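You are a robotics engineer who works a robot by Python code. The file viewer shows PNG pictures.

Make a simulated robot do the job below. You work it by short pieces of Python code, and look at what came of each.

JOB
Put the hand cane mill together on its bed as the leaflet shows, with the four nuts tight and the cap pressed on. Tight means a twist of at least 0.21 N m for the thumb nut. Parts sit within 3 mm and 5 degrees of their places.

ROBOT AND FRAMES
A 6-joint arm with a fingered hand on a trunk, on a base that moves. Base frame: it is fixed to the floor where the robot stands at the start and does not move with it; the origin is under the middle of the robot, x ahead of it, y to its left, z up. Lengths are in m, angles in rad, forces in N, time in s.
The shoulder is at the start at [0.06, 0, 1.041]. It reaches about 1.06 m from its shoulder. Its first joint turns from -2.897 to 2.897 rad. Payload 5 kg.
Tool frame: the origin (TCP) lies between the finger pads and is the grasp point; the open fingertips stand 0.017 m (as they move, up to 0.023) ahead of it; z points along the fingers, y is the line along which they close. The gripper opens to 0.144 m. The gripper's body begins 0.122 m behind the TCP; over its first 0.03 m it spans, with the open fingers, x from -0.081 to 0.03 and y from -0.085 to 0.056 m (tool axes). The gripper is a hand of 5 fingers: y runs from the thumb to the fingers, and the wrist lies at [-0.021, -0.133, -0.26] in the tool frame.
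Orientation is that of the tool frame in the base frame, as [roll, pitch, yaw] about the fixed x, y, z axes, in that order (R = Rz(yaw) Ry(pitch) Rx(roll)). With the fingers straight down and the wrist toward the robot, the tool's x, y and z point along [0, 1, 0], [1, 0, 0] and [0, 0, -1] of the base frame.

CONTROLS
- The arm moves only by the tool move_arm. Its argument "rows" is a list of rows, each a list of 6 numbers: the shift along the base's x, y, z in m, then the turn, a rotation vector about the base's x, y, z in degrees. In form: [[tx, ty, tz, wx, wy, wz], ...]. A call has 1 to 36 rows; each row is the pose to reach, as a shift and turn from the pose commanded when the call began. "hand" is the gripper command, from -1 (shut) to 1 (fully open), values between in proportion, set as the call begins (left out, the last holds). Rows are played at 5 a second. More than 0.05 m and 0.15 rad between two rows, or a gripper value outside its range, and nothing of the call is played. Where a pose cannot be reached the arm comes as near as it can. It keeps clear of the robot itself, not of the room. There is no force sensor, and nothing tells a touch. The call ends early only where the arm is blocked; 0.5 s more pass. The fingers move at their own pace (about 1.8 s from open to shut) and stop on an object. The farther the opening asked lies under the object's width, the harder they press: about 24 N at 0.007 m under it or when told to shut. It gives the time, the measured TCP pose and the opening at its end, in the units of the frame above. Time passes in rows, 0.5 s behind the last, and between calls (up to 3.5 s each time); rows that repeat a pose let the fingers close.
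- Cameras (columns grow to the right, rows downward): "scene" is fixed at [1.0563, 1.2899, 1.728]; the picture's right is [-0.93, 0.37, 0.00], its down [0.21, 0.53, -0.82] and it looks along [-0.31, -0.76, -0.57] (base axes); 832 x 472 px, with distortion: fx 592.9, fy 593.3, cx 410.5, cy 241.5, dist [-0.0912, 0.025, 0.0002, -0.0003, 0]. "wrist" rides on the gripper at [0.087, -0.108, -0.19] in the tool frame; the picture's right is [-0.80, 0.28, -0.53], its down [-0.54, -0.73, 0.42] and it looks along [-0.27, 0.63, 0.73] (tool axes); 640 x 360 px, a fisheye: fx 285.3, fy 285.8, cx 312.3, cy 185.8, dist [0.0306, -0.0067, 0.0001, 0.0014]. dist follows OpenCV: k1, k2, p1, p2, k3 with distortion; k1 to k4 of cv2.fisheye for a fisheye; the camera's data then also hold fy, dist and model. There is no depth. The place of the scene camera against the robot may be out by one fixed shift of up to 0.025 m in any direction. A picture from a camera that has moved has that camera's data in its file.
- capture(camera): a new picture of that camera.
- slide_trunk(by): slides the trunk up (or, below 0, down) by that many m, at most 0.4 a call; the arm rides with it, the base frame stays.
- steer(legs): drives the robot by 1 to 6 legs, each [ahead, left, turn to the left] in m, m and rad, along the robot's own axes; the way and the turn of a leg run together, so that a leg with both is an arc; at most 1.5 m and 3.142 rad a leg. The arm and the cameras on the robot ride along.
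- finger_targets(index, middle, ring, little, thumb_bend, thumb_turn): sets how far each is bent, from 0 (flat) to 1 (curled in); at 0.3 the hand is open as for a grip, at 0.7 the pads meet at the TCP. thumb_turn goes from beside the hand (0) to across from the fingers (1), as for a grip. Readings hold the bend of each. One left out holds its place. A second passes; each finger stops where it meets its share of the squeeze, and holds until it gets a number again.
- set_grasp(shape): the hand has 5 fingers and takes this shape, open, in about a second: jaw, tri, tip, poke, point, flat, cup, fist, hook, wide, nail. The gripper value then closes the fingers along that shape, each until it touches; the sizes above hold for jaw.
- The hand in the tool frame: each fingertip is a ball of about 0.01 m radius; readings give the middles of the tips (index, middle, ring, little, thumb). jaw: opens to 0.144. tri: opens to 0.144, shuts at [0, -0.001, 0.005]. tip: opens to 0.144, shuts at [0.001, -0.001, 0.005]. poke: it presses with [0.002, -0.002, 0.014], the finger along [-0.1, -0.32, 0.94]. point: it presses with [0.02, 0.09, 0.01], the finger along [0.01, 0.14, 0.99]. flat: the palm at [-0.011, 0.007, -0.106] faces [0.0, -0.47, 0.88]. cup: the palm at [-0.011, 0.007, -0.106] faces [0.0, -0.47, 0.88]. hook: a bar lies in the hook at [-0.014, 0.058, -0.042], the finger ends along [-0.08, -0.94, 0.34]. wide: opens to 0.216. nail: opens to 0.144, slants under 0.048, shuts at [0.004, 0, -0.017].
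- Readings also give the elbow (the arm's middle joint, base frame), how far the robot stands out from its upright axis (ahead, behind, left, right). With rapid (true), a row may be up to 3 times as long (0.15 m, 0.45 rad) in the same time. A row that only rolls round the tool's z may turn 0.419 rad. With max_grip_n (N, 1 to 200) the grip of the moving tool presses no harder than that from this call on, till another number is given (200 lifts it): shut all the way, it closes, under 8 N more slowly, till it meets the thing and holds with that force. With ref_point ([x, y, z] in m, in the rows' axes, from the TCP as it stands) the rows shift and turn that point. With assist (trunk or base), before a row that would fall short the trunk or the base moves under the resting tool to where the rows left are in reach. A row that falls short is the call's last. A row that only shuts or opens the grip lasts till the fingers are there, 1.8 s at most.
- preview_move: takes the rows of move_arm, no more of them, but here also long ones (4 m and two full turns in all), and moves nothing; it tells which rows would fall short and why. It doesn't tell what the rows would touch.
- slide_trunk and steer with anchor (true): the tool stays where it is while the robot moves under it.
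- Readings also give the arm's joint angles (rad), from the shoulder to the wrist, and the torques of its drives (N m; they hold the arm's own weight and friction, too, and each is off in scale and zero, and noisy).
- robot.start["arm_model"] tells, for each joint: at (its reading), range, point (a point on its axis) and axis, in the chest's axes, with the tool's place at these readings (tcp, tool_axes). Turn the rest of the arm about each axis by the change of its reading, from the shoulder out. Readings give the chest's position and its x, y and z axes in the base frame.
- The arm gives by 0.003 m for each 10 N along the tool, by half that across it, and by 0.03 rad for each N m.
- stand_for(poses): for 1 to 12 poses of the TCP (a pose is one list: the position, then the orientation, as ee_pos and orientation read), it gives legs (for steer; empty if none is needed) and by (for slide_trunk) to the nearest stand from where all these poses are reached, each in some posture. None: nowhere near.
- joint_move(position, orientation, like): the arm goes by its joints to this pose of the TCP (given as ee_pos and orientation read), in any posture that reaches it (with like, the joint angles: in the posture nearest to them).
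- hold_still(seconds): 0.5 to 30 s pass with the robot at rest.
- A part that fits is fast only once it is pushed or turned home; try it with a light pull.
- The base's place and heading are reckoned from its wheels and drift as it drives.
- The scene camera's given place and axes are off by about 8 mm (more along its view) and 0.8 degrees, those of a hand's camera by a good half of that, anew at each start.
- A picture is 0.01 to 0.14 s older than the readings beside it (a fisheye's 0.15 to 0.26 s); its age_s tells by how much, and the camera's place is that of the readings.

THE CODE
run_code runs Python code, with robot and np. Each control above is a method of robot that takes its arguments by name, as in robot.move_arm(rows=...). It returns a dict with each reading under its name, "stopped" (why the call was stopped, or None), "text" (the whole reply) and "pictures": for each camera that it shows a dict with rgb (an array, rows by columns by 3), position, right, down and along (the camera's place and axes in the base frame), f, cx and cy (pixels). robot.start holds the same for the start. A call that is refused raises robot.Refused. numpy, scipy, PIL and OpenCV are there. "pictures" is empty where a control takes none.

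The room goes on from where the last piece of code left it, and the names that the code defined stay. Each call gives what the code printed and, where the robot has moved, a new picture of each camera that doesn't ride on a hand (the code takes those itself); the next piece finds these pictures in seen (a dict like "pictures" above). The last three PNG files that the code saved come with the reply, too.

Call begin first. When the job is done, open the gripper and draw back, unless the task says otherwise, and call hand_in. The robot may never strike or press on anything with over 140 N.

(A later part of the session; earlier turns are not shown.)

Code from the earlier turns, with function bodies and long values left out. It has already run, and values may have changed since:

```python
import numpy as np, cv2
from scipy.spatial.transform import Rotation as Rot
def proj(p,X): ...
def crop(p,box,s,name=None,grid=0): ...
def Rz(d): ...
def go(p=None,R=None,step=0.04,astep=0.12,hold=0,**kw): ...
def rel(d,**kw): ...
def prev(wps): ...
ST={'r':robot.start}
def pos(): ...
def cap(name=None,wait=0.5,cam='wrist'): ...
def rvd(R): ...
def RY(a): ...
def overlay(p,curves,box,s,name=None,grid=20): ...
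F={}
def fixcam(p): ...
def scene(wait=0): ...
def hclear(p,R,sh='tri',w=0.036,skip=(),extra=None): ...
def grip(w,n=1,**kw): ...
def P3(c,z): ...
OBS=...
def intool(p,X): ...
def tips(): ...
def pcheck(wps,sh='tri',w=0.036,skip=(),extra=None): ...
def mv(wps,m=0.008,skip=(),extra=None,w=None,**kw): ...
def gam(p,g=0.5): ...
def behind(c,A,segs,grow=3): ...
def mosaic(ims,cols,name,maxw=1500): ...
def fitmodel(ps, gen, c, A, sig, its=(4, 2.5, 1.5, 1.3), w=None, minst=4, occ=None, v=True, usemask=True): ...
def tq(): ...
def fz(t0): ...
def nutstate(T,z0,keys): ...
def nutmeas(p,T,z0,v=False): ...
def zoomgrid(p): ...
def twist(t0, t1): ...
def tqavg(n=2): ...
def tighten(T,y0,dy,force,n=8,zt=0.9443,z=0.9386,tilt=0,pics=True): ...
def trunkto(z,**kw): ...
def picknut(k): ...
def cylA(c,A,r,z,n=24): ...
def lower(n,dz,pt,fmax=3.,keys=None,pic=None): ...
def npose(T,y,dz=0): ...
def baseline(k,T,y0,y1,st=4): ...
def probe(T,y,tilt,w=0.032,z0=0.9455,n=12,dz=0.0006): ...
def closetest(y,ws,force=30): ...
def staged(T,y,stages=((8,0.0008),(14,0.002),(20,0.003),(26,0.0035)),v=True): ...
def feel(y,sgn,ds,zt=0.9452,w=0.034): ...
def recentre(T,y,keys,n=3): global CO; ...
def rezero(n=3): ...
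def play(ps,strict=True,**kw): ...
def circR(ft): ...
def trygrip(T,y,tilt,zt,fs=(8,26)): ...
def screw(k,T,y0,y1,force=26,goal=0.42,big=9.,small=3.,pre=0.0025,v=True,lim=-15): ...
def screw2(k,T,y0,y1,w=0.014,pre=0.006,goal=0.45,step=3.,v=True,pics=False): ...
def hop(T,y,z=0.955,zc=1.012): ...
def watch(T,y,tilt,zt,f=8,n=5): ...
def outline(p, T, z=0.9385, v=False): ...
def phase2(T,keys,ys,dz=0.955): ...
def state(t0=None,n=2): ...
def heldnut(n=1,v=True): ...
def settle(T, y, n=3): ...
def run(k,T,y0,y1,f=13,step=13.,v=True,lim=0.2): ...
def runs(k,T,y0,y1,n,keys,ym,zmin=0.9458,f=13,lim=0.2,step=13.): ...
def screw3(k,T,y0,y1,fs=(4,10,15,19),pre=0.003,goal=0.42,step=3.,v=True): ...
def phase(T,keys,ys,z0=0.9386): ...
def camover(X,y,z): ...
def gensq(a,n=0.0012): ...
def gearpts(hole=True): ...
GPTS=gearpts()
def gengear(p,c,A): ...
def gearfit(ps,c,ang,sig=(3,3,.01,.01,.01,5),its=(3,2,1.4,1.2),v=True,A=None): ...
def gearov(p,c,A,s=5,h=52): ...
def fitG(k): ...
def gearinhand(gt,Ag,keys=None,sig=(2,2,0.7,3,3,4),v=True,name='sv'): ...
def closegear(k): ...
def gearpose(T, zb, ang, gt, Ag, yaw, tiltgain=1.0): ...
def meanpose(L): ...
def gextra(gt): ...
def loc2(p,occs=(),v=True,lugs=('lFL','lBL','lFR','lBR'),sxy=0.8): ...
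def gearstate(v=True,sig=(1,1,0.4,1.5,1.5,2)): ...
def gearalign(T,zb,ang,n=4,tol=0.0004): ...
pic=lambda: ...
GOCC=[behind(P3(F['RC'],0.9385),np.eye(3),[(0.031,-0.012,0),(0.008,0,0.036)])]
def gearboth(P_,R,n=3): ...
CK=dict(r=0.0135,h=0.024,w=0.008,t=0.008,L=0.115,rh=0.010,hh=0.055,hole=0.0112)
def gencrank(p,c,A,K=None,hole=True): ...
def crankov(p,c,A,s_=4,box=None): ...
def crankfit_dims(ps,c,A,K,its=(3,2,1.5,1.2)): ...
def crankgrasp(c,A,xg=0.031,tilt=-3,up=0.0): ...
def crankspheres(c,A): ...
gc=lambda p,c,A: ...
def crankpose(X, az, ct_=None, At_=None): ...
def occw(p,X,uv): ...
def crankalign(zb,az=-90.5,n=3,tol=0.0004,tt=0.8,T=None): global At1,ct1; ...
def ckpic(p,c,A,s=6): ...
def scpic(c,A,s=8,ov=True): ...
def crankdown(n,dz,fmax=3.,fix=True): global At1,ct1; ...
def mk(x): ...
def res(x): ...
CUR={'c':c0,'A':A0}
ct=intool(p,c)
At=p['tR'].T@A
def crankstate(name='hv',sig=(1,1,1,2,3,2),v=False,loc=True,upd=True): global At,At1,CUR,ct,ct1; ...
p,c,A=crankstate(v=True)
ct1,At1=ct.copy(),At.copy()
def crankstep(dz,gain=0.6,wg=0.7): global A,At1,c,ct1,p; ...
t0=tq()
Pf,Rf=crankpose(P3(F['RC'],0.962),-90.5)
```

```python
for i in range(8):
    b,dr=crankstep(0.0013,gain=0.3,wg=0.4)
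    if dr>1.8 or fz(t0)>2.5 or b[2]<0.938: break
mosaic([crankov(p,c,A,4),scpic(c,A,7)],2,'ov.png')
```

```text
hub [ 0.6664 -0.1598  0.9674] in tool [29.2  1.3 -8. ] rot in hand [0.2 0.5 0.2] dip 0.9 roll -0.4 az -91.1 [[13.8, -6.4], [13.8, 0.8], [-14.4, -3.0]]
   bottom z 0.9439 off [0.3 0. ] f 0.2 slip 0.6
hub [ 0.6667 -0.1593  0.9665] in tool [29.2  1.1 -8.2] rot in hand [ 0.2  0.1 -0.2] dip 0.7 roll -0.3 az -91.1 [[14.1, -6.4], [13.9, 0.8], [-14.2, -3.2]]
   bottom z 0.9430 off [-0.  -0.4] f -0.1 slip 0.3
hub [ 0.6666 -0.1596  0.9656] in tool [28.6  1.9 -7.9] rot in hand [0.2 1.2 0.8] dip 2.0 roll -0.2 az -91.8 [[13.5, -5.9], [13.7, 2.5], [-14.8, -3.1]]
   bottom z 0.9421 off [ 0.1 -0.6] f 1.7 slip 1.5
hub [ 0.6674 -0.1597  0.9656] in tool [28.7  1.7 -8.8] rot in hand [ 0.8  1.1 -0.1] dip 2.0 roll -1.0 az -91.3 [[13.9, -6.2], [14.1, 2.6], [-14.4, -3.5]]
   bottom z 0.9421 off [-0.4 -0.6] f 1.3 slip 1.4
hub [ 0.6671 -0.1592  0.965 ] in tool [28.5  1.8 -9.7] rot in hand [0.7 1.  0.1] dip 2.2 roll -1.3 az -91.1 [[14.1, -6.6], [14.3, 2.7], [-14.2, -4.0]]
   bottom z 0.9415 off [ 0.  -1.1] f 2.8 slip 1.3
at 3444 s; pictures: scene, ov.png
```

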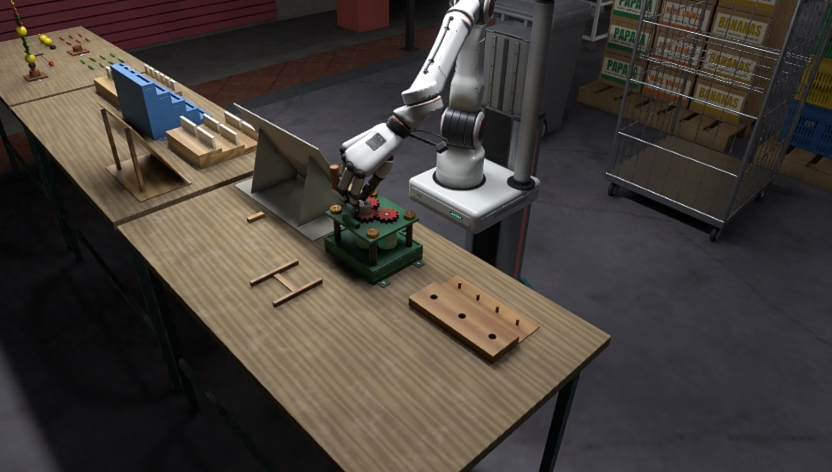

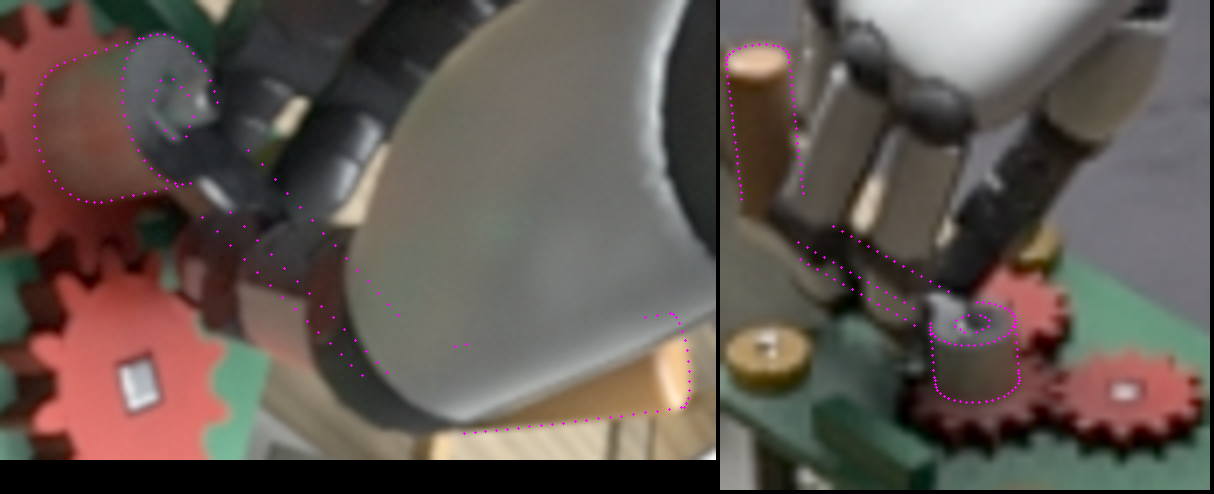

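```python
rel([0,0,0.001])
grip(0.022,n=2,max_grip_n=22); grip(0.034,n=2); print(tips())
p,c,A=crankstate(upd=False)
F['CK']=(c.copy(),A.copy())
OBS['hub']=('c',P3(F['RC'],0.965),0.015,0.93,0.966)
OBS['carm']=('b',(0.657,-0.289,0.952),(0.675,-0.16,0.9655))
OBS['handle']=('c',c+A@[CK['L'],0,0],0.0125,0.95,1.026)
print(c+A@[CK['L'],0,0])
R1=ST['R']; W=[(ST['p']+[0,0.004,0.035],R1),(P3((0.667,-0.16),1.02),RY(0))]
print(pcheck(W[:1],'tri',0.034,('carm','hub'),None),pcheck(W,'tri',0.034,('carm','hub'),None))
```

```text
[[12.6, 26.3, 4.4], [-13.2, 25.6, 4.8], [0.4, -27.5, 4.3]]
hub [ 0.6672 -0.1597  0.9649] in tool [28.2  2.1 -9.1] rot in hand [0.8 0.3 0.1] dip 2.4 roll -2.1 az -91.4 [[26.0, -3.6], [25.7, 5.4], [-27.1, -5.8]]
[ 0.6643 -0.2766  0.96  ]
((0.0149, 'RCs'), 0.0, 0.18, 0.84, 2.21, array([-0.44, -0.23,  0.  ,  2.16, -1.06,  0.89,  0.57])) ((0.0149, 'RCs'), 0.0, 0.177, 0.81, 2.21, array([-0.26, -0.24,  0.  ,  2.07, -0.46,  0.81,  0.19]))
at 3448 s; pictures: scene
```

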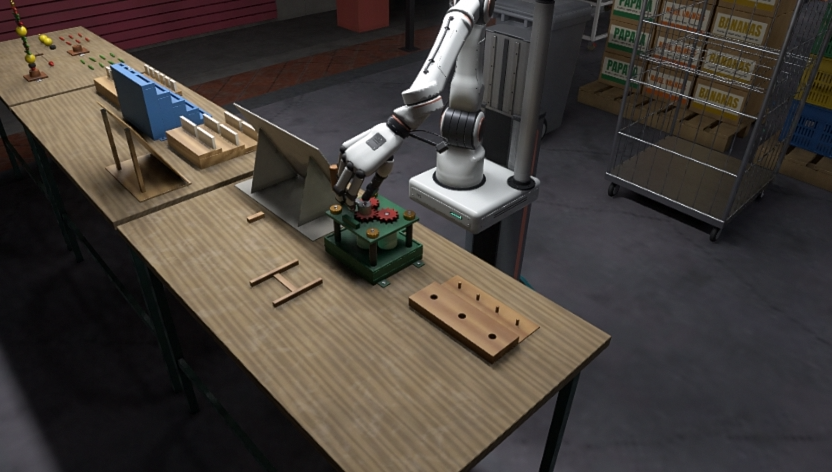

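```python
mv(W,m=0.005,skip=('carm','hub'),w=0.034,step=0.012,astep=0.07)
rezero()
ps=[]
for T_,y_,z_ in [((0.667,-0.16),0,1.02),((0.70,-0.13),0,1.02),((0.66,-0.175),35,1.03),((0.68,-0.12),-35,1.03)]:
    try:
        mv([(P3(T_,z_),RY(y_))],m=0.008,w=0.034,step=0.02)
    except Exception as e: print('skip',e); continue
    q=fixcam(cap('hv')); q=loc2(q,[behind(F['CK'][0],F['CK'][1],[(0.017,-0.025,0.012)])]+GOCC); ps.append(q)
sc=scene()
def hubpic(q,s=5,h=45):
    uv=proj(q,P3(F['RC'],0.957)); return crop(gam(q,.7),(int(uv[0]-h),int(uv[1]-h),int(uv[0]+h),int(uv[1]+h)),s)
mosaic([hubpic(q) for q in ps]+[hubpic(sc,9,25)],3,'ov.png')
```

```text
rezero [-1.2  0.5 -0.3] [ 0.27 -0.03  0.38]
  loc [-0.87  0.28 -0.13] {'lFL': 0.17, 'lBL': 0.18, 'BL': 0.14, 'FL': 0.13}
  loc [-0.77  0.3  -0.01] {'lFL': 0.29, 'lBL': 0.13, 'BL': 0.5}
  loc [ 0.13 -0.31 -0.14] {'BL': 0.42, 'FL': 0.25}
  loc [ 0.14 -0.47  0.37] {'lFL': 0.12, 'lBL': 0.14, 'BL': 0.18, 'FR': 0.34}
at 3460 s; pictures: scene, ov.png
```

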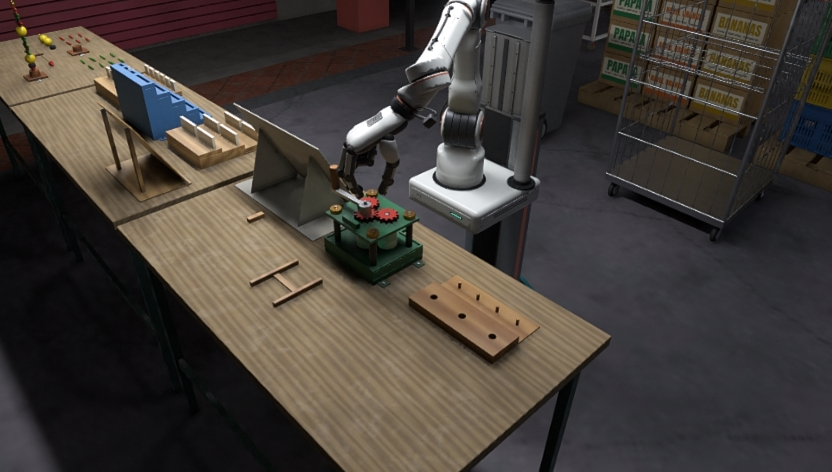

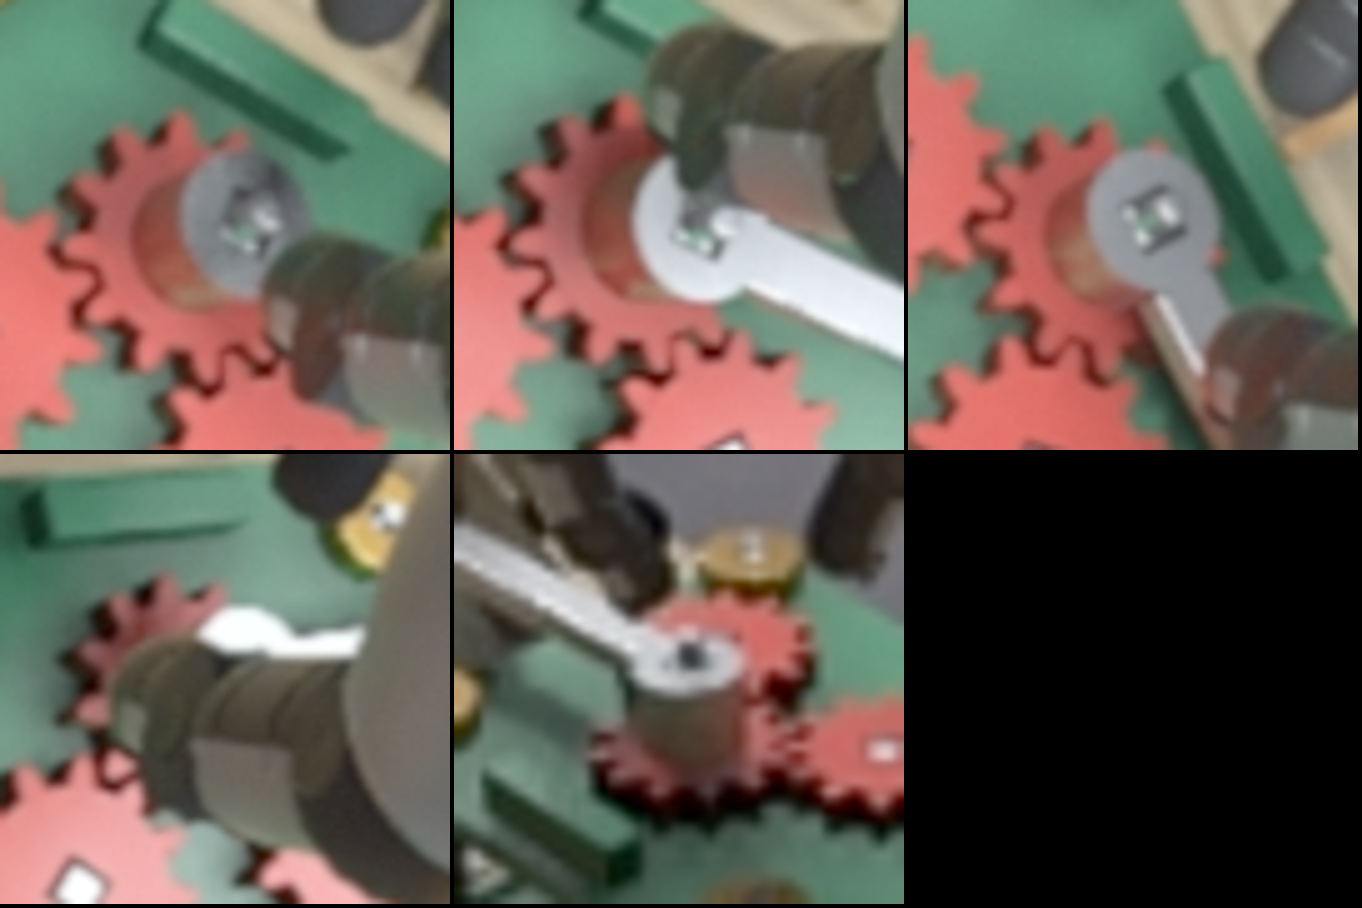

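```python
c,A=F['CK']
def occs(p_,X,uv):
    if p_['rgb'].shape[1]!=640: return np.zeros(len(X),bool)
    return np.zeros(len(X),bool)
c,A,*rest=fitmodel([ps[0],ps[1],ps[2],sc],gencrank,c,A,(1,1,2,2,2,2),its=(3,2,1.4,1.2),v=True)
print(c,'dip %.1f roll %.1f az %.1f'%(-np.degrees(np.arcsin(A[2,0])),np.degrees(np.arcsin(A[2,1])),np.degrees(np.arctan2(A[1,0],A[0,0]))))
def hubov(q,c,A,s=5,h=45):
    uv=proj(q,P3(F['RC'],0.957)); X=gencrank(q,c,A)[0]@A.T+c
    return overlay(gam(q,.7),[X,cylA(P3(F['RC'],0.9737),np.eye(3),0.0038,0,12)],(int(uv[0]-h),int(uv[1]-h),int(uv[0]+h),int(uv[1]+h)),s,grid=0)
mosaic([hubov(q,c,A,9,30) for q in ps[:3]]+[hubov(sc,c,A,13,20)],2,'ov.png')
```

```text
fit [ 0.667  -0.1598  0.9646] rot [  1.51   2.63 -90.95] res 0.31 n 525
[ 0.667  -0.1598  0.9646] dip 2.6 roll -0.7 az -91.0
at 3460 s; pictures: ov.png
```

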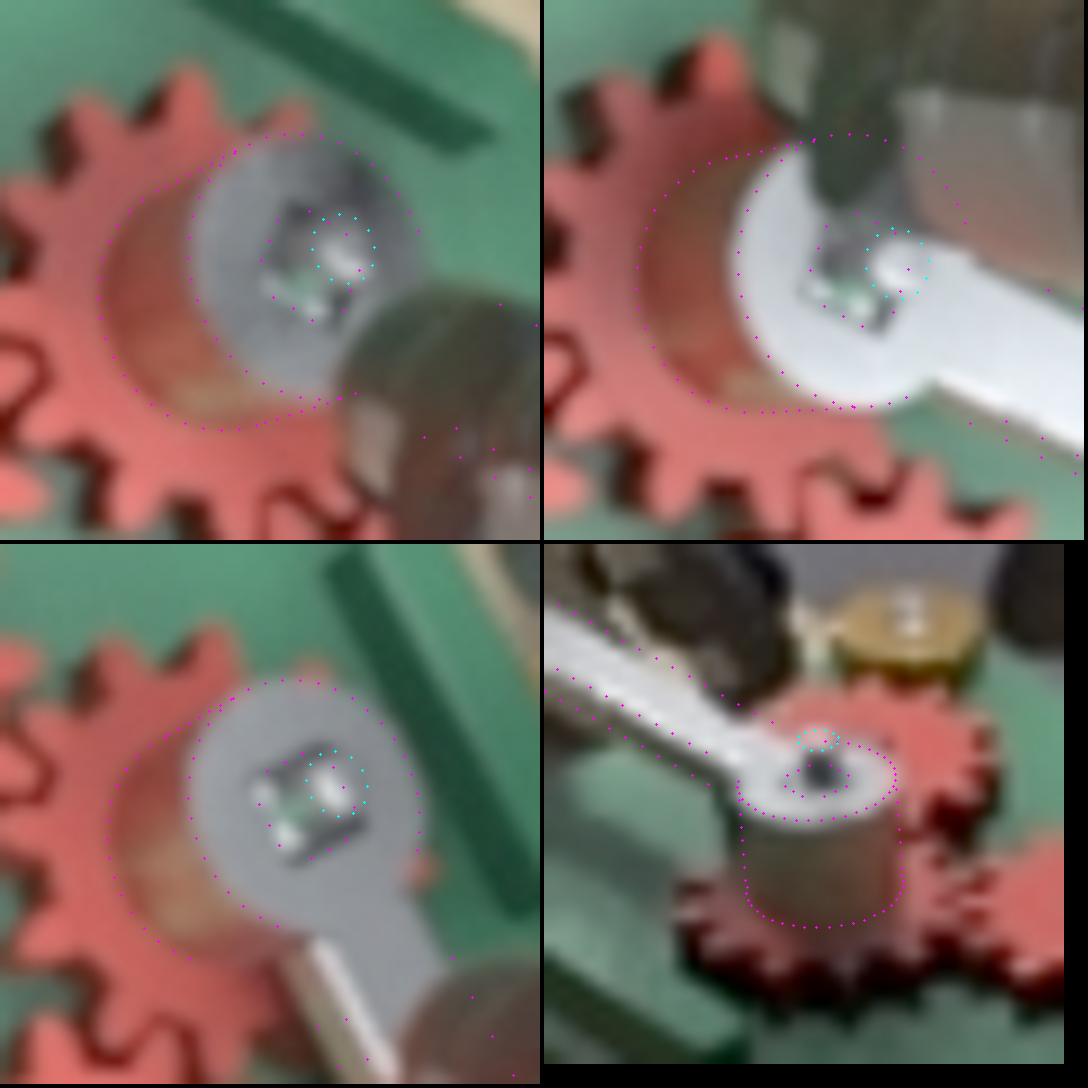

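```python
c3,A3,*rest=fitmodel(ps[:3],gencrank,c,A,(0.5,0.5,2,2,2,2),its=(3,2,1.4,1.2),v=True)
mv([(P3(F['RC'],1.015),RY(0))],m=0.006,w=0.034,step=0.02)
grip(0.046,n=2); rezero(); print(tips())
Pg=P3(F['RC'],0.9635)-RY(0)@np.array([0,-0.002,0]); print(hclear(Pg,RY(0),'tri',0.046,('hub','RCs'),None),hclear(Pg,RY(0),'tri',0.03,('hub','RCs'),None))
mv([(Pg+[0,0,0.02],RY(0))],m=0.002,skip=('hub',),w=0.046,step=0.01)
q=fixcam(cap('hv')); q=loc2(q,[behind(c,A,[(0.017,-0.025,0.012)])]+GOCC); print('axis in tool',(intool(q,P3(F['RC'],0.963))*1e3).round(1))
mosaic([hubpic(q,6,50)],1,'ov.png')
```

```text
fit [ 0.6667 -0.1596  0.9653] rot [  1.36   2.34 -91.18] res 0.25 n 366
rezero [ 0.9 -0.   0.8] [-0.22  0.12 -0.19]
[[12.3, 33.2, 4.7], [-12.8, 33.3, 4.6], [0.0, -34.5, 4.4]]
(0.0052, 'rib') (0.0034, 'carm')
  loc [0.16 0.27 0.07] {'lFL': 0.2, 'lBL': 0.22, 'BL': 0.24, 'FL': 0.21}
axis in tool [ 0.4 -1.4 19.6]
at 3467 s; pictures: scene, ov.png
```

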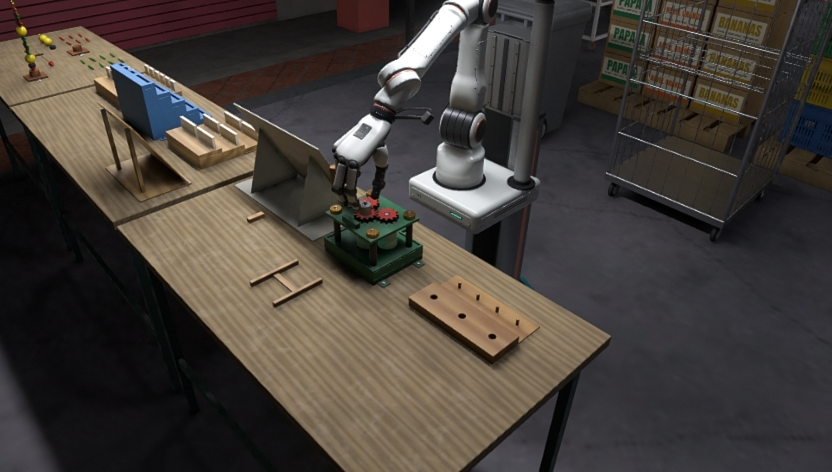

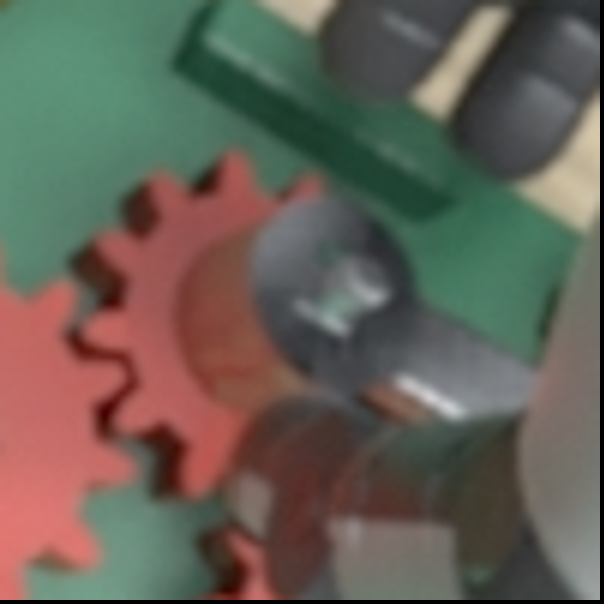

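```python
rel([-0.0024,0.0005,0]); rel([0,0,-0.012],step=0.004); t0=tqavg()
rel([0,0,-0.006],step=0.002); print('f',fz(t0),pos())
grip(0.034,n=2,max_grip_n=5); grip(0,n=3,max_grip_n=5); print(tips())
for fN in (10,16): grip(0,n=2,max_grip_n=fN); print(fN,tips())
def hubfit(v=False):
    global CUR
    q=fixcam(cap('hv')); q=loc2(q,[behind(c,A,[(0.017,-0.025,0.012)])]+GOCC,v=False); s_=scene()
    return q,s_
q0,s0=hubfit(); ims=[hubpic(s0,9,25)]; t0=tqavg(); z0=pos()[2]
for i in range(7):
    rel([0,0,-0.001]); f=fz(t0); print('dz %.1f f %.1f'%((pos()[2]-z0)*1e3,f),tips())
    if f>8: break
q1,s1=hubfit(); ims.append(hubpic(s1,9,25))
mosaic(ims+[hubpic(q0),hubpic(q1)],2,'ov.png')
```

```text
f -0.09039777706190232 [ 0.6663 -0.1578  0.9649]
[[12.8, 19.0, 6.5], [-12.5, 21.0, 5.3], [-0.3, -20.9, 3.9]]
10 [[13.2, 19.1, 4.5], [-12.1, 19.9, 4.9], [-0.2, -18.7, 4.1]]
16 [[11.2, 18.4, 5.2], [-12.9, 18.3, 5.5], [-0.2, -18.7, 4.1]]
dz -0.1 f 1.3 [[11.2, 18.4, 5.2], [-12.9, 18.8, 3.7], [-0.2, -18.7, 4.1]]
dz -0.2 f 2.8 [[11.2, 18.4, 5.2], [-12.9, 18.8, 3.7], [-0.2, -18.7, 4.1]]
dz -1.2 f 5.0 [[11.2, 18.4, 5.2], [-12.9, 18.8, 3.7], [-0.2, -18.7, 4.1]]
dz -1.2 f 4.6 [[11.2, 18.4, 5.2], [-12.9, 18.8, 3.7], [-0.2, -18.7, 4.1]]
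dz -1.4 f 5.8 [[11.2, 18.4, 5.2], [-12.9, 18.8, 3.7], [-0.2, -18.7, 4.1]]
dz -1.6 f 7.2 [[11.2, 18.4, 5.2], [-12.9, 18.8, 3.7], [-0.2, -18.7, 4.1]]
dz -1.7 f 8.6 [[11.2, 18.4, 5.2], [-12.9, 18.8, 3.7], [-0.2, -18.7, 4.1]]
at 3479 s; pictures: scene, ov.png
```

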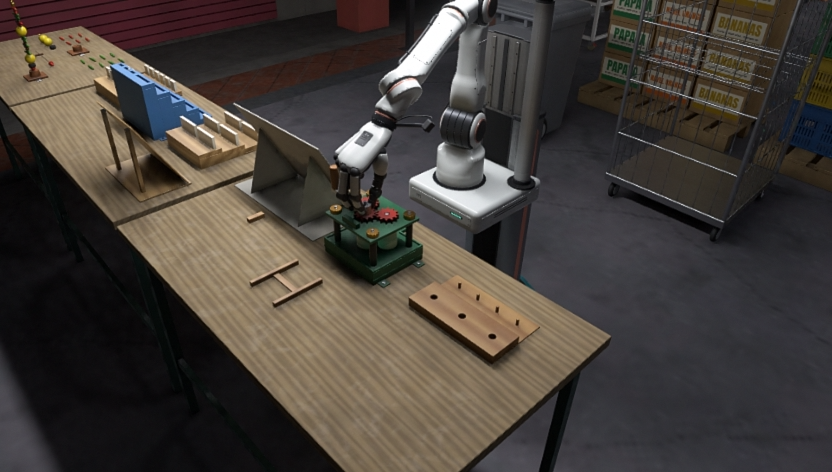

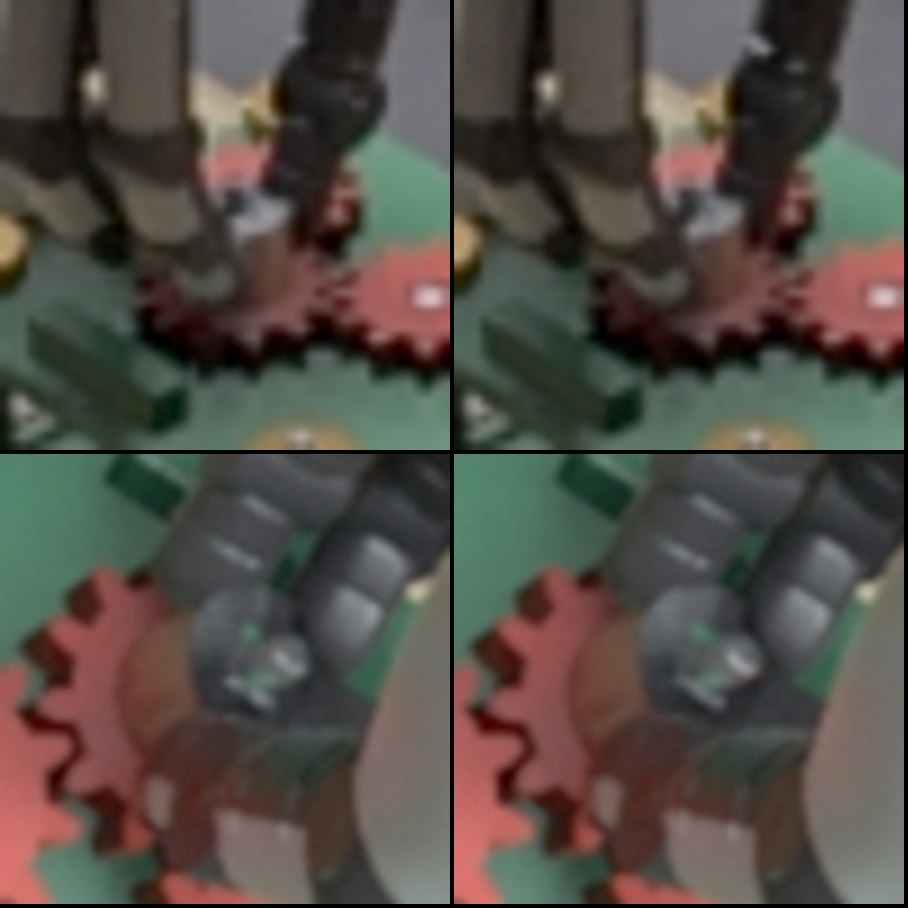

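```python
rel([0,0,0.006],step=0.001); print('dz %.1f f %.1f'%((pos()[2]-z0)*1e3,fz(t0)))
# level the crank: raise the handle side by 2 deg about the hub
X=P3(F['RC'],0.953); Rr=Rot.from_rotvec(np.radians([-2.0,-0.5,0])).as_matrix()
go(X+Rr@(ST['p']-X),Rr@ST['R'],astep=0.02); print('dz %.1f f %.1f'%((pos()[2]-z0)*1e3,fz(t0)))
ims=[]
for i in range(6):
    rel([0,0,0.001]); print('up dz %.1f f %.1f'%((pos()[2]-z0)*1e3,fz(t0)),twist(t0,tq())[0][:3].round(1),tips())
q2,s2=hubfit()
for i in range(14):
    rel([0,0,-0.001]); f=fz(t0); print('dz %.1f f %.1f'%((pos()[2]-z0)*1e3,f),twist(t0,tq())[0][:3].round(1))
    if f>8: break
q3,s3=hubfit()
mosaic([hubpic(s1,9,25),hubpic(s2,9,25),hubpic(s3,9,25),hubpic(q1),hubpic(q2),hubpic(q3)],3,'ov.png')
```

```text
dz -0.7 f -1.0
dz -0.9 f 0.1
up dz -0.7 f -1.0 [ 0.3 -1.8  0.9] [[11.2, 18.4, 5.2], [-12.3, 18.8, 5.1], [-1.2, -18.6, 3.7]]
up dz -0.7 f -3.6 [1.1 0.1 2.7] [[11.2, 18.4, 5.2], [-12.3, 18.8, 5.1], [-1.2, -18.6, 3.7]]
up dz -0.4 f -3.9 [ 0.6 -2.1  3.8] [[12.4, 18.3, 5.7], [-12.3, 18.8, 5.1], [-1.2, -18.6, 3.7]]
up dz 0.0 f -6.7 [-0.6  0.6  7.4] [[12.4, 18.3, 5.7], [-12.6, 19.9, 4.6], [-1.2, -18.6, 3.7]]
up dz 2.0 f -7.1 [ 0.6 -0.7  7.3] [[12.4, 18.3, 5.7], [-12.6, 19.9, 4.6], [-1.2, -18.6, 3.7]]
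up dz 3.8 f -7.1 [0.2 1.6 7. ] [[12.4, 18.3, 5.7], [-13.3, 18.5, 4.6], [-1.2, -18.6, 3.7]]
dz 3.7 f -6.4 [ 1.1 -0.9  5.5]
dz 3.5 f -4.0 [0.2 0.5 3.6]
dz 2.5 f -2.3 [0.6 1.6 1.7]
dz 2.3 f -0.5 [ 1.7 -0.4 -1.1]
dz 2.0 f 1.6 [ 0.5  1.2 -2.7]
dz 0.1 f 1.9 [ 1.9 -0.3 -3.8]
dz 0.1 f 1.7 [ 2.   0.1 -3.8]
dz 0.3 f 0.2 [ 4.5  0.7 -4.9]
dz -0.2 f 2.8 [ 1.3  1.2 -4.6]
dz -0.2 f 2.7 [ 3.2 -0.5 -5.5]
dz -0.4 f 4.2 [ 4.2 -0.4 -8.3]
dz -0.5 f 5.5 [  4.3  -0.4 -10. ]
dz -0.9 f 8.0 [  1.9   1.1 -10.7]
at 3490 s; pictures: scene, ov.png
```

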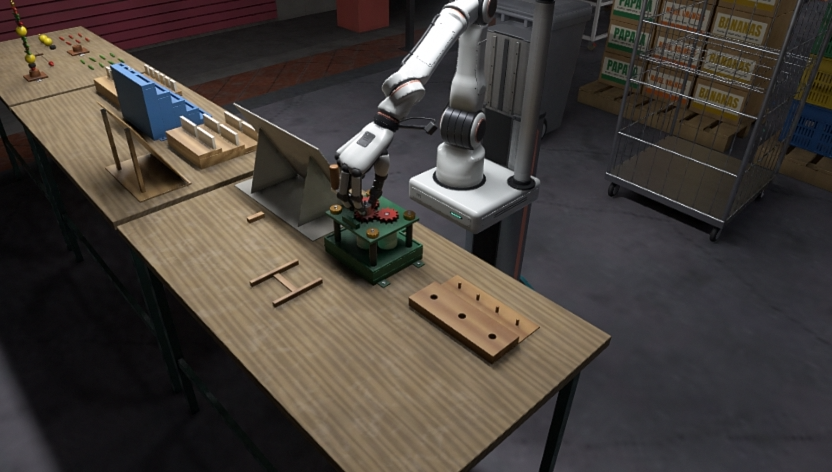

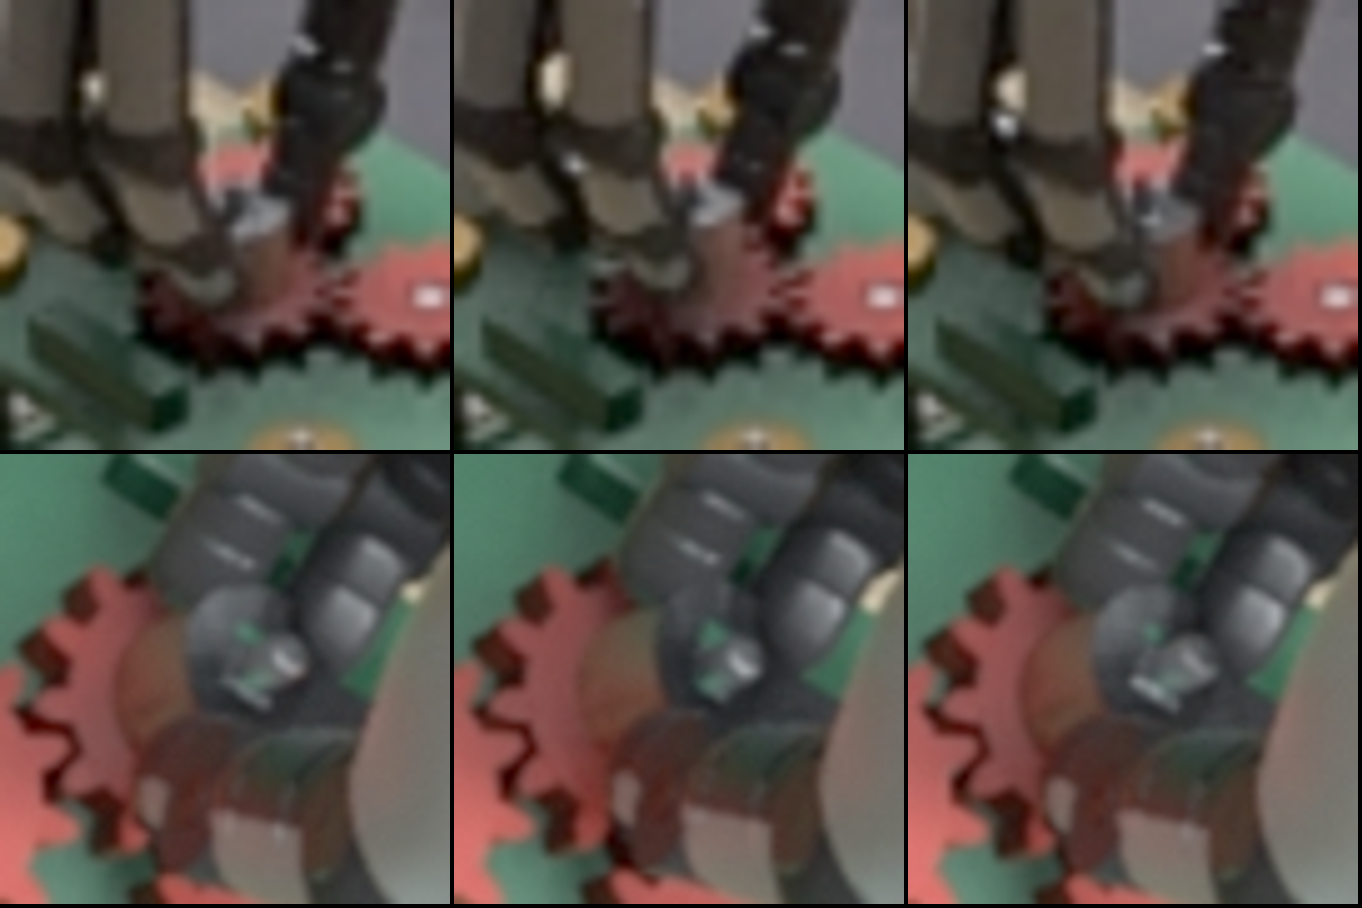

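```python
rel([0,0,0.004],step=0.001); print('f',fz(t0))
grip(0,n=1,max_grip_n=8); grip(0.046,n=3); print(tips())
mv([(P3(F['RC'],1.0),RY(0))],m=0.0,skip=('hub','carm','RCs'),w=0.046,step=0.01); rezero()
ps=[]
for T_,y_,z_ in [((0.655,-0.175),0,1.0),((0.65,-0.185),35,1.02),((0.64,-0.17),70,1.03)]:
    try:
        mv([(P3(T_,z_),RY(y_))],m=0.008,w=0.046,step=0.02)
    except Exception as e: print('skip',e); continue
    q=fixcam(cap('hv')); q=loc2(q,[behind(F['CK'][0],F['CK'][1],[(0.017,-0.025,0.012)])]+GOCC); ps.append(q)
sc=scene()
c,A,*rest=fitmodel(ps,gencrank,c,A,(0.5,0.5,2,2,2,2),its=(3,2,1.4,1.2),v=True)
print(c,'dip %.1f roll %.1f az %.1f'%(-np.degrees(np.arcsin(A[2,0])),np.degrees(np.arcsin(A[2,1])),np.degrees(np.arctan2(A[1,0],A[0,0]))))
mosaic([hubov(q,c,A,9,30) for q in ps[:3]]+[hubov(sc,c,A,13,20)],2,'ov.png')
```

```text
f 0.7627991355898689
[[12.8, 32.4, 6.2], [-12.0, 32.9, 5.6], [-0.1, -34.6, 4.0]]
rezero [ 0.6 -0.3 -0.5] [ 0.19 -0.02 -0.09]
  loc [ 1.29  0.36 -0.13] {'lFL': 0.1, 'BL': 0.2, 'FL': 0.17, 'FR': 0.22}
  loc [-0.03  0.55 -0.12] {'lFL': 0.69, 'lFR': 0.34, 'BL': 0.24, 'FL': 0.42, 'FR': 0.29}
  loc [0.71 0.03 0.23] {'lFR': 0.2, 'lBR': 0.44, 'FL': 0.35, 'FR': 0.28}
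  fit [ 0.6671 -0.1597  0.9654] rot [  2.     1.96 -90.34] res 0.19 n 318
[ 0.6671 -0.1597  0.9654] dip 2.5 roll 0.0 az -90.4
at 3503 s; pictures: scene, ov.png
```

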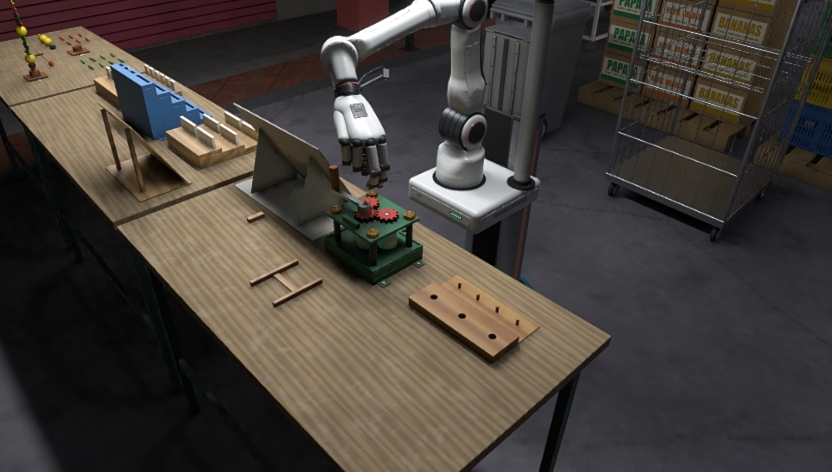

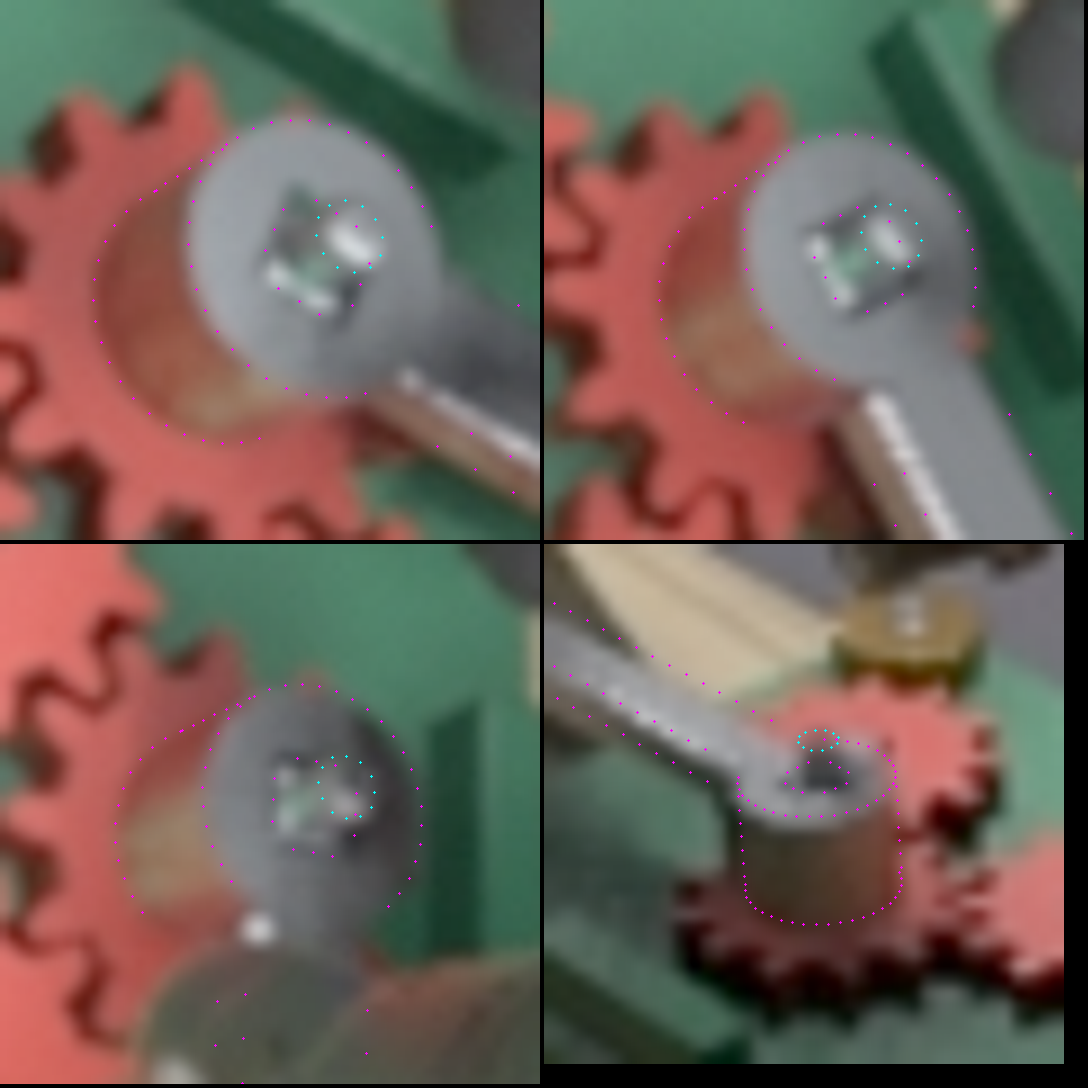

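```python
ims=[]
bh=behind(c,A,[(0.017,-0.025,0.0)],grow=2)
def occg(p_,X,uv):
    L=(X-c)@A
    return np.array([bh(p_,x,u) for x,u in zip(X,uv)],bool)|((L[:,0]>0)&(np.abs(L[:,1])<0.03))
for q in ps:
    cg,Ag_,*rest=fitmodel(q,gengear,P3(F['RC'],0.9385),Rz(-0.5),(1,1,0.01,0.01,0.01,3),its=(2,1.4,1.2),occ=occg,v=True)
    uv=proj(q,P3(F['RC'],0.945))
    ims.append(overlay(gam(q,.7),[GPTS[0]@Ag_.T+cg,cylA(cg,np.eye(3),0.015,0.0,40),cylA(cg,np.eye(3),0.015,0.0245,40)],(int(uv[0]-45),int(uv[1]-45),int(uv[0]+45),int(uv[1]+45)),7,grid=0))
cg,Ag_,*rest=fitmodel(ps,gengear,P3(F['RC'],0.9385),Rz(-0.5),(1,1,3,0.01,0.01,3),its=(2,1.4,1.2),occ=occg,v=True)
mosaic(ims,2,'ov.png')
```

```text
fit [ 0.6682 -0.1598  0.9385] rot [-0.   -0.    0.07] res 0.10 n 24
  fit [ 0.6685 -0.1591  0.9385] rot [ 0.   0.  -0.2] res 0.14 n 22
  fit [ 0.6682 -0.1588  0.9385] rot [ 0.    0.   -0.51] res 0.10 n 17
  fit [ 0.6673 -0.1593  0.9405] rot [-0.    0.    0.03] res 0.13 n 63
at 3503 s; pictures: ov.png
```

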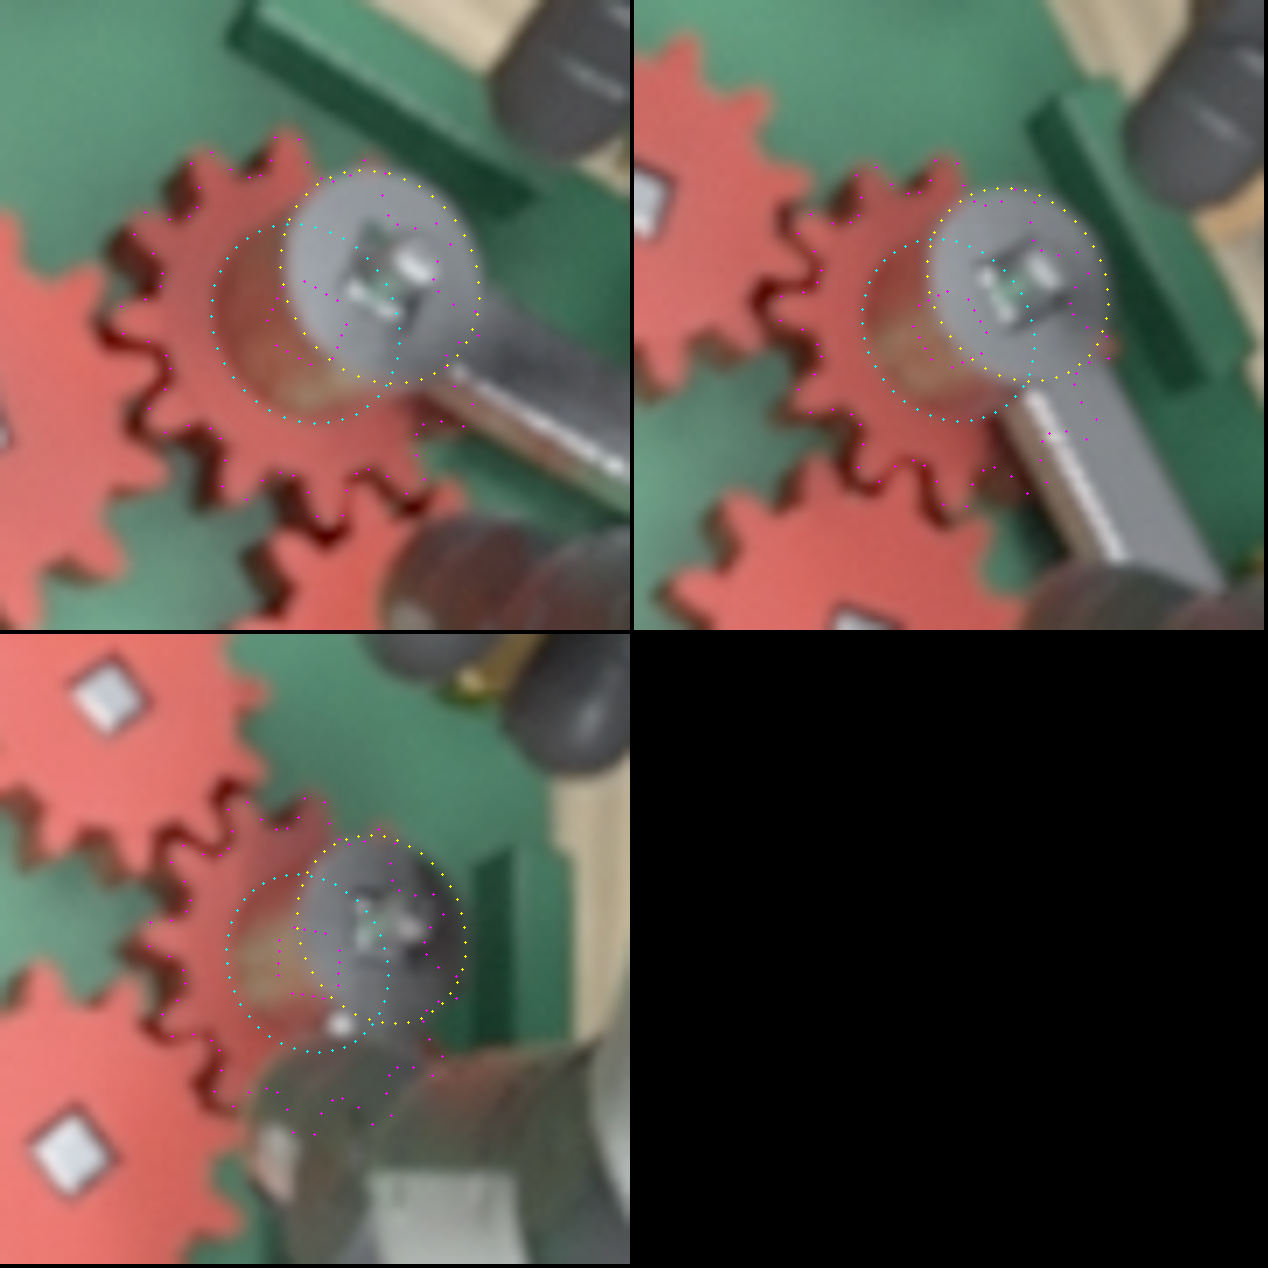

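```python
ims=[]
for k,ang in (('RL',44),('RR',44)):
    cg,Ag_,*rest=fitmodel(ps,gengear,P3(F[k],0.9385),Rz(ang),(1,1,3,0.01,0.01,3),its=(2,1.4,1.2),v=True); print(k,F[k])
    for q in ps:
        cg1,Ag1,*rest=fitmodel(q,gengear,P3(F[k],0.9385),Rz(ang),(1,1,0.01,0.01,0.01,3),its=(2,1.4,1.2),v=True)
    ims+= [gearov(q,cg,Ag_,4) for q in ps]
mosaic(ims,3,'ov.png')
```

```text
fit [ 0.6294 -0.1205  0.9406] rot [ 0.    0.   43.99] res 0.18 n 188
RL [ 0.629 -0.121  0.939]
  fit [ 0.6299 -0.121   0.9385] rot [ 0.  -0.  44.1] res 0.11 n 58
  fit [ 0.6304 -0.1201  0.9385] rot [ 0.   -0.   43.89] res 0.12 n 65
  fit [ 0.6303 -0.1195  0.9385] rot [ 0.   -0.   43.99] res 0.12 n 66
  fit [ 0.6279 -0.1953  0.9407] rot [ 0.    0.   43.48] res 0.20 n 165
RR [ 0.6278 -0.1964  0.939 ]
  fit [ 0.6285 -0.1964  0.9385] rot [-0.   -0.   43.59] res 0.11 n 42
  fit [ 0.6289 -0.1954  0.9385] rot [ 0.    0.   43.44] res 0.14 n 62
  fit [ 0.6288 -0.1948  0.9385] rot [-0.    0.   43.38] res 0.12 n 60
at 3503 s; pictures: ov.png
```

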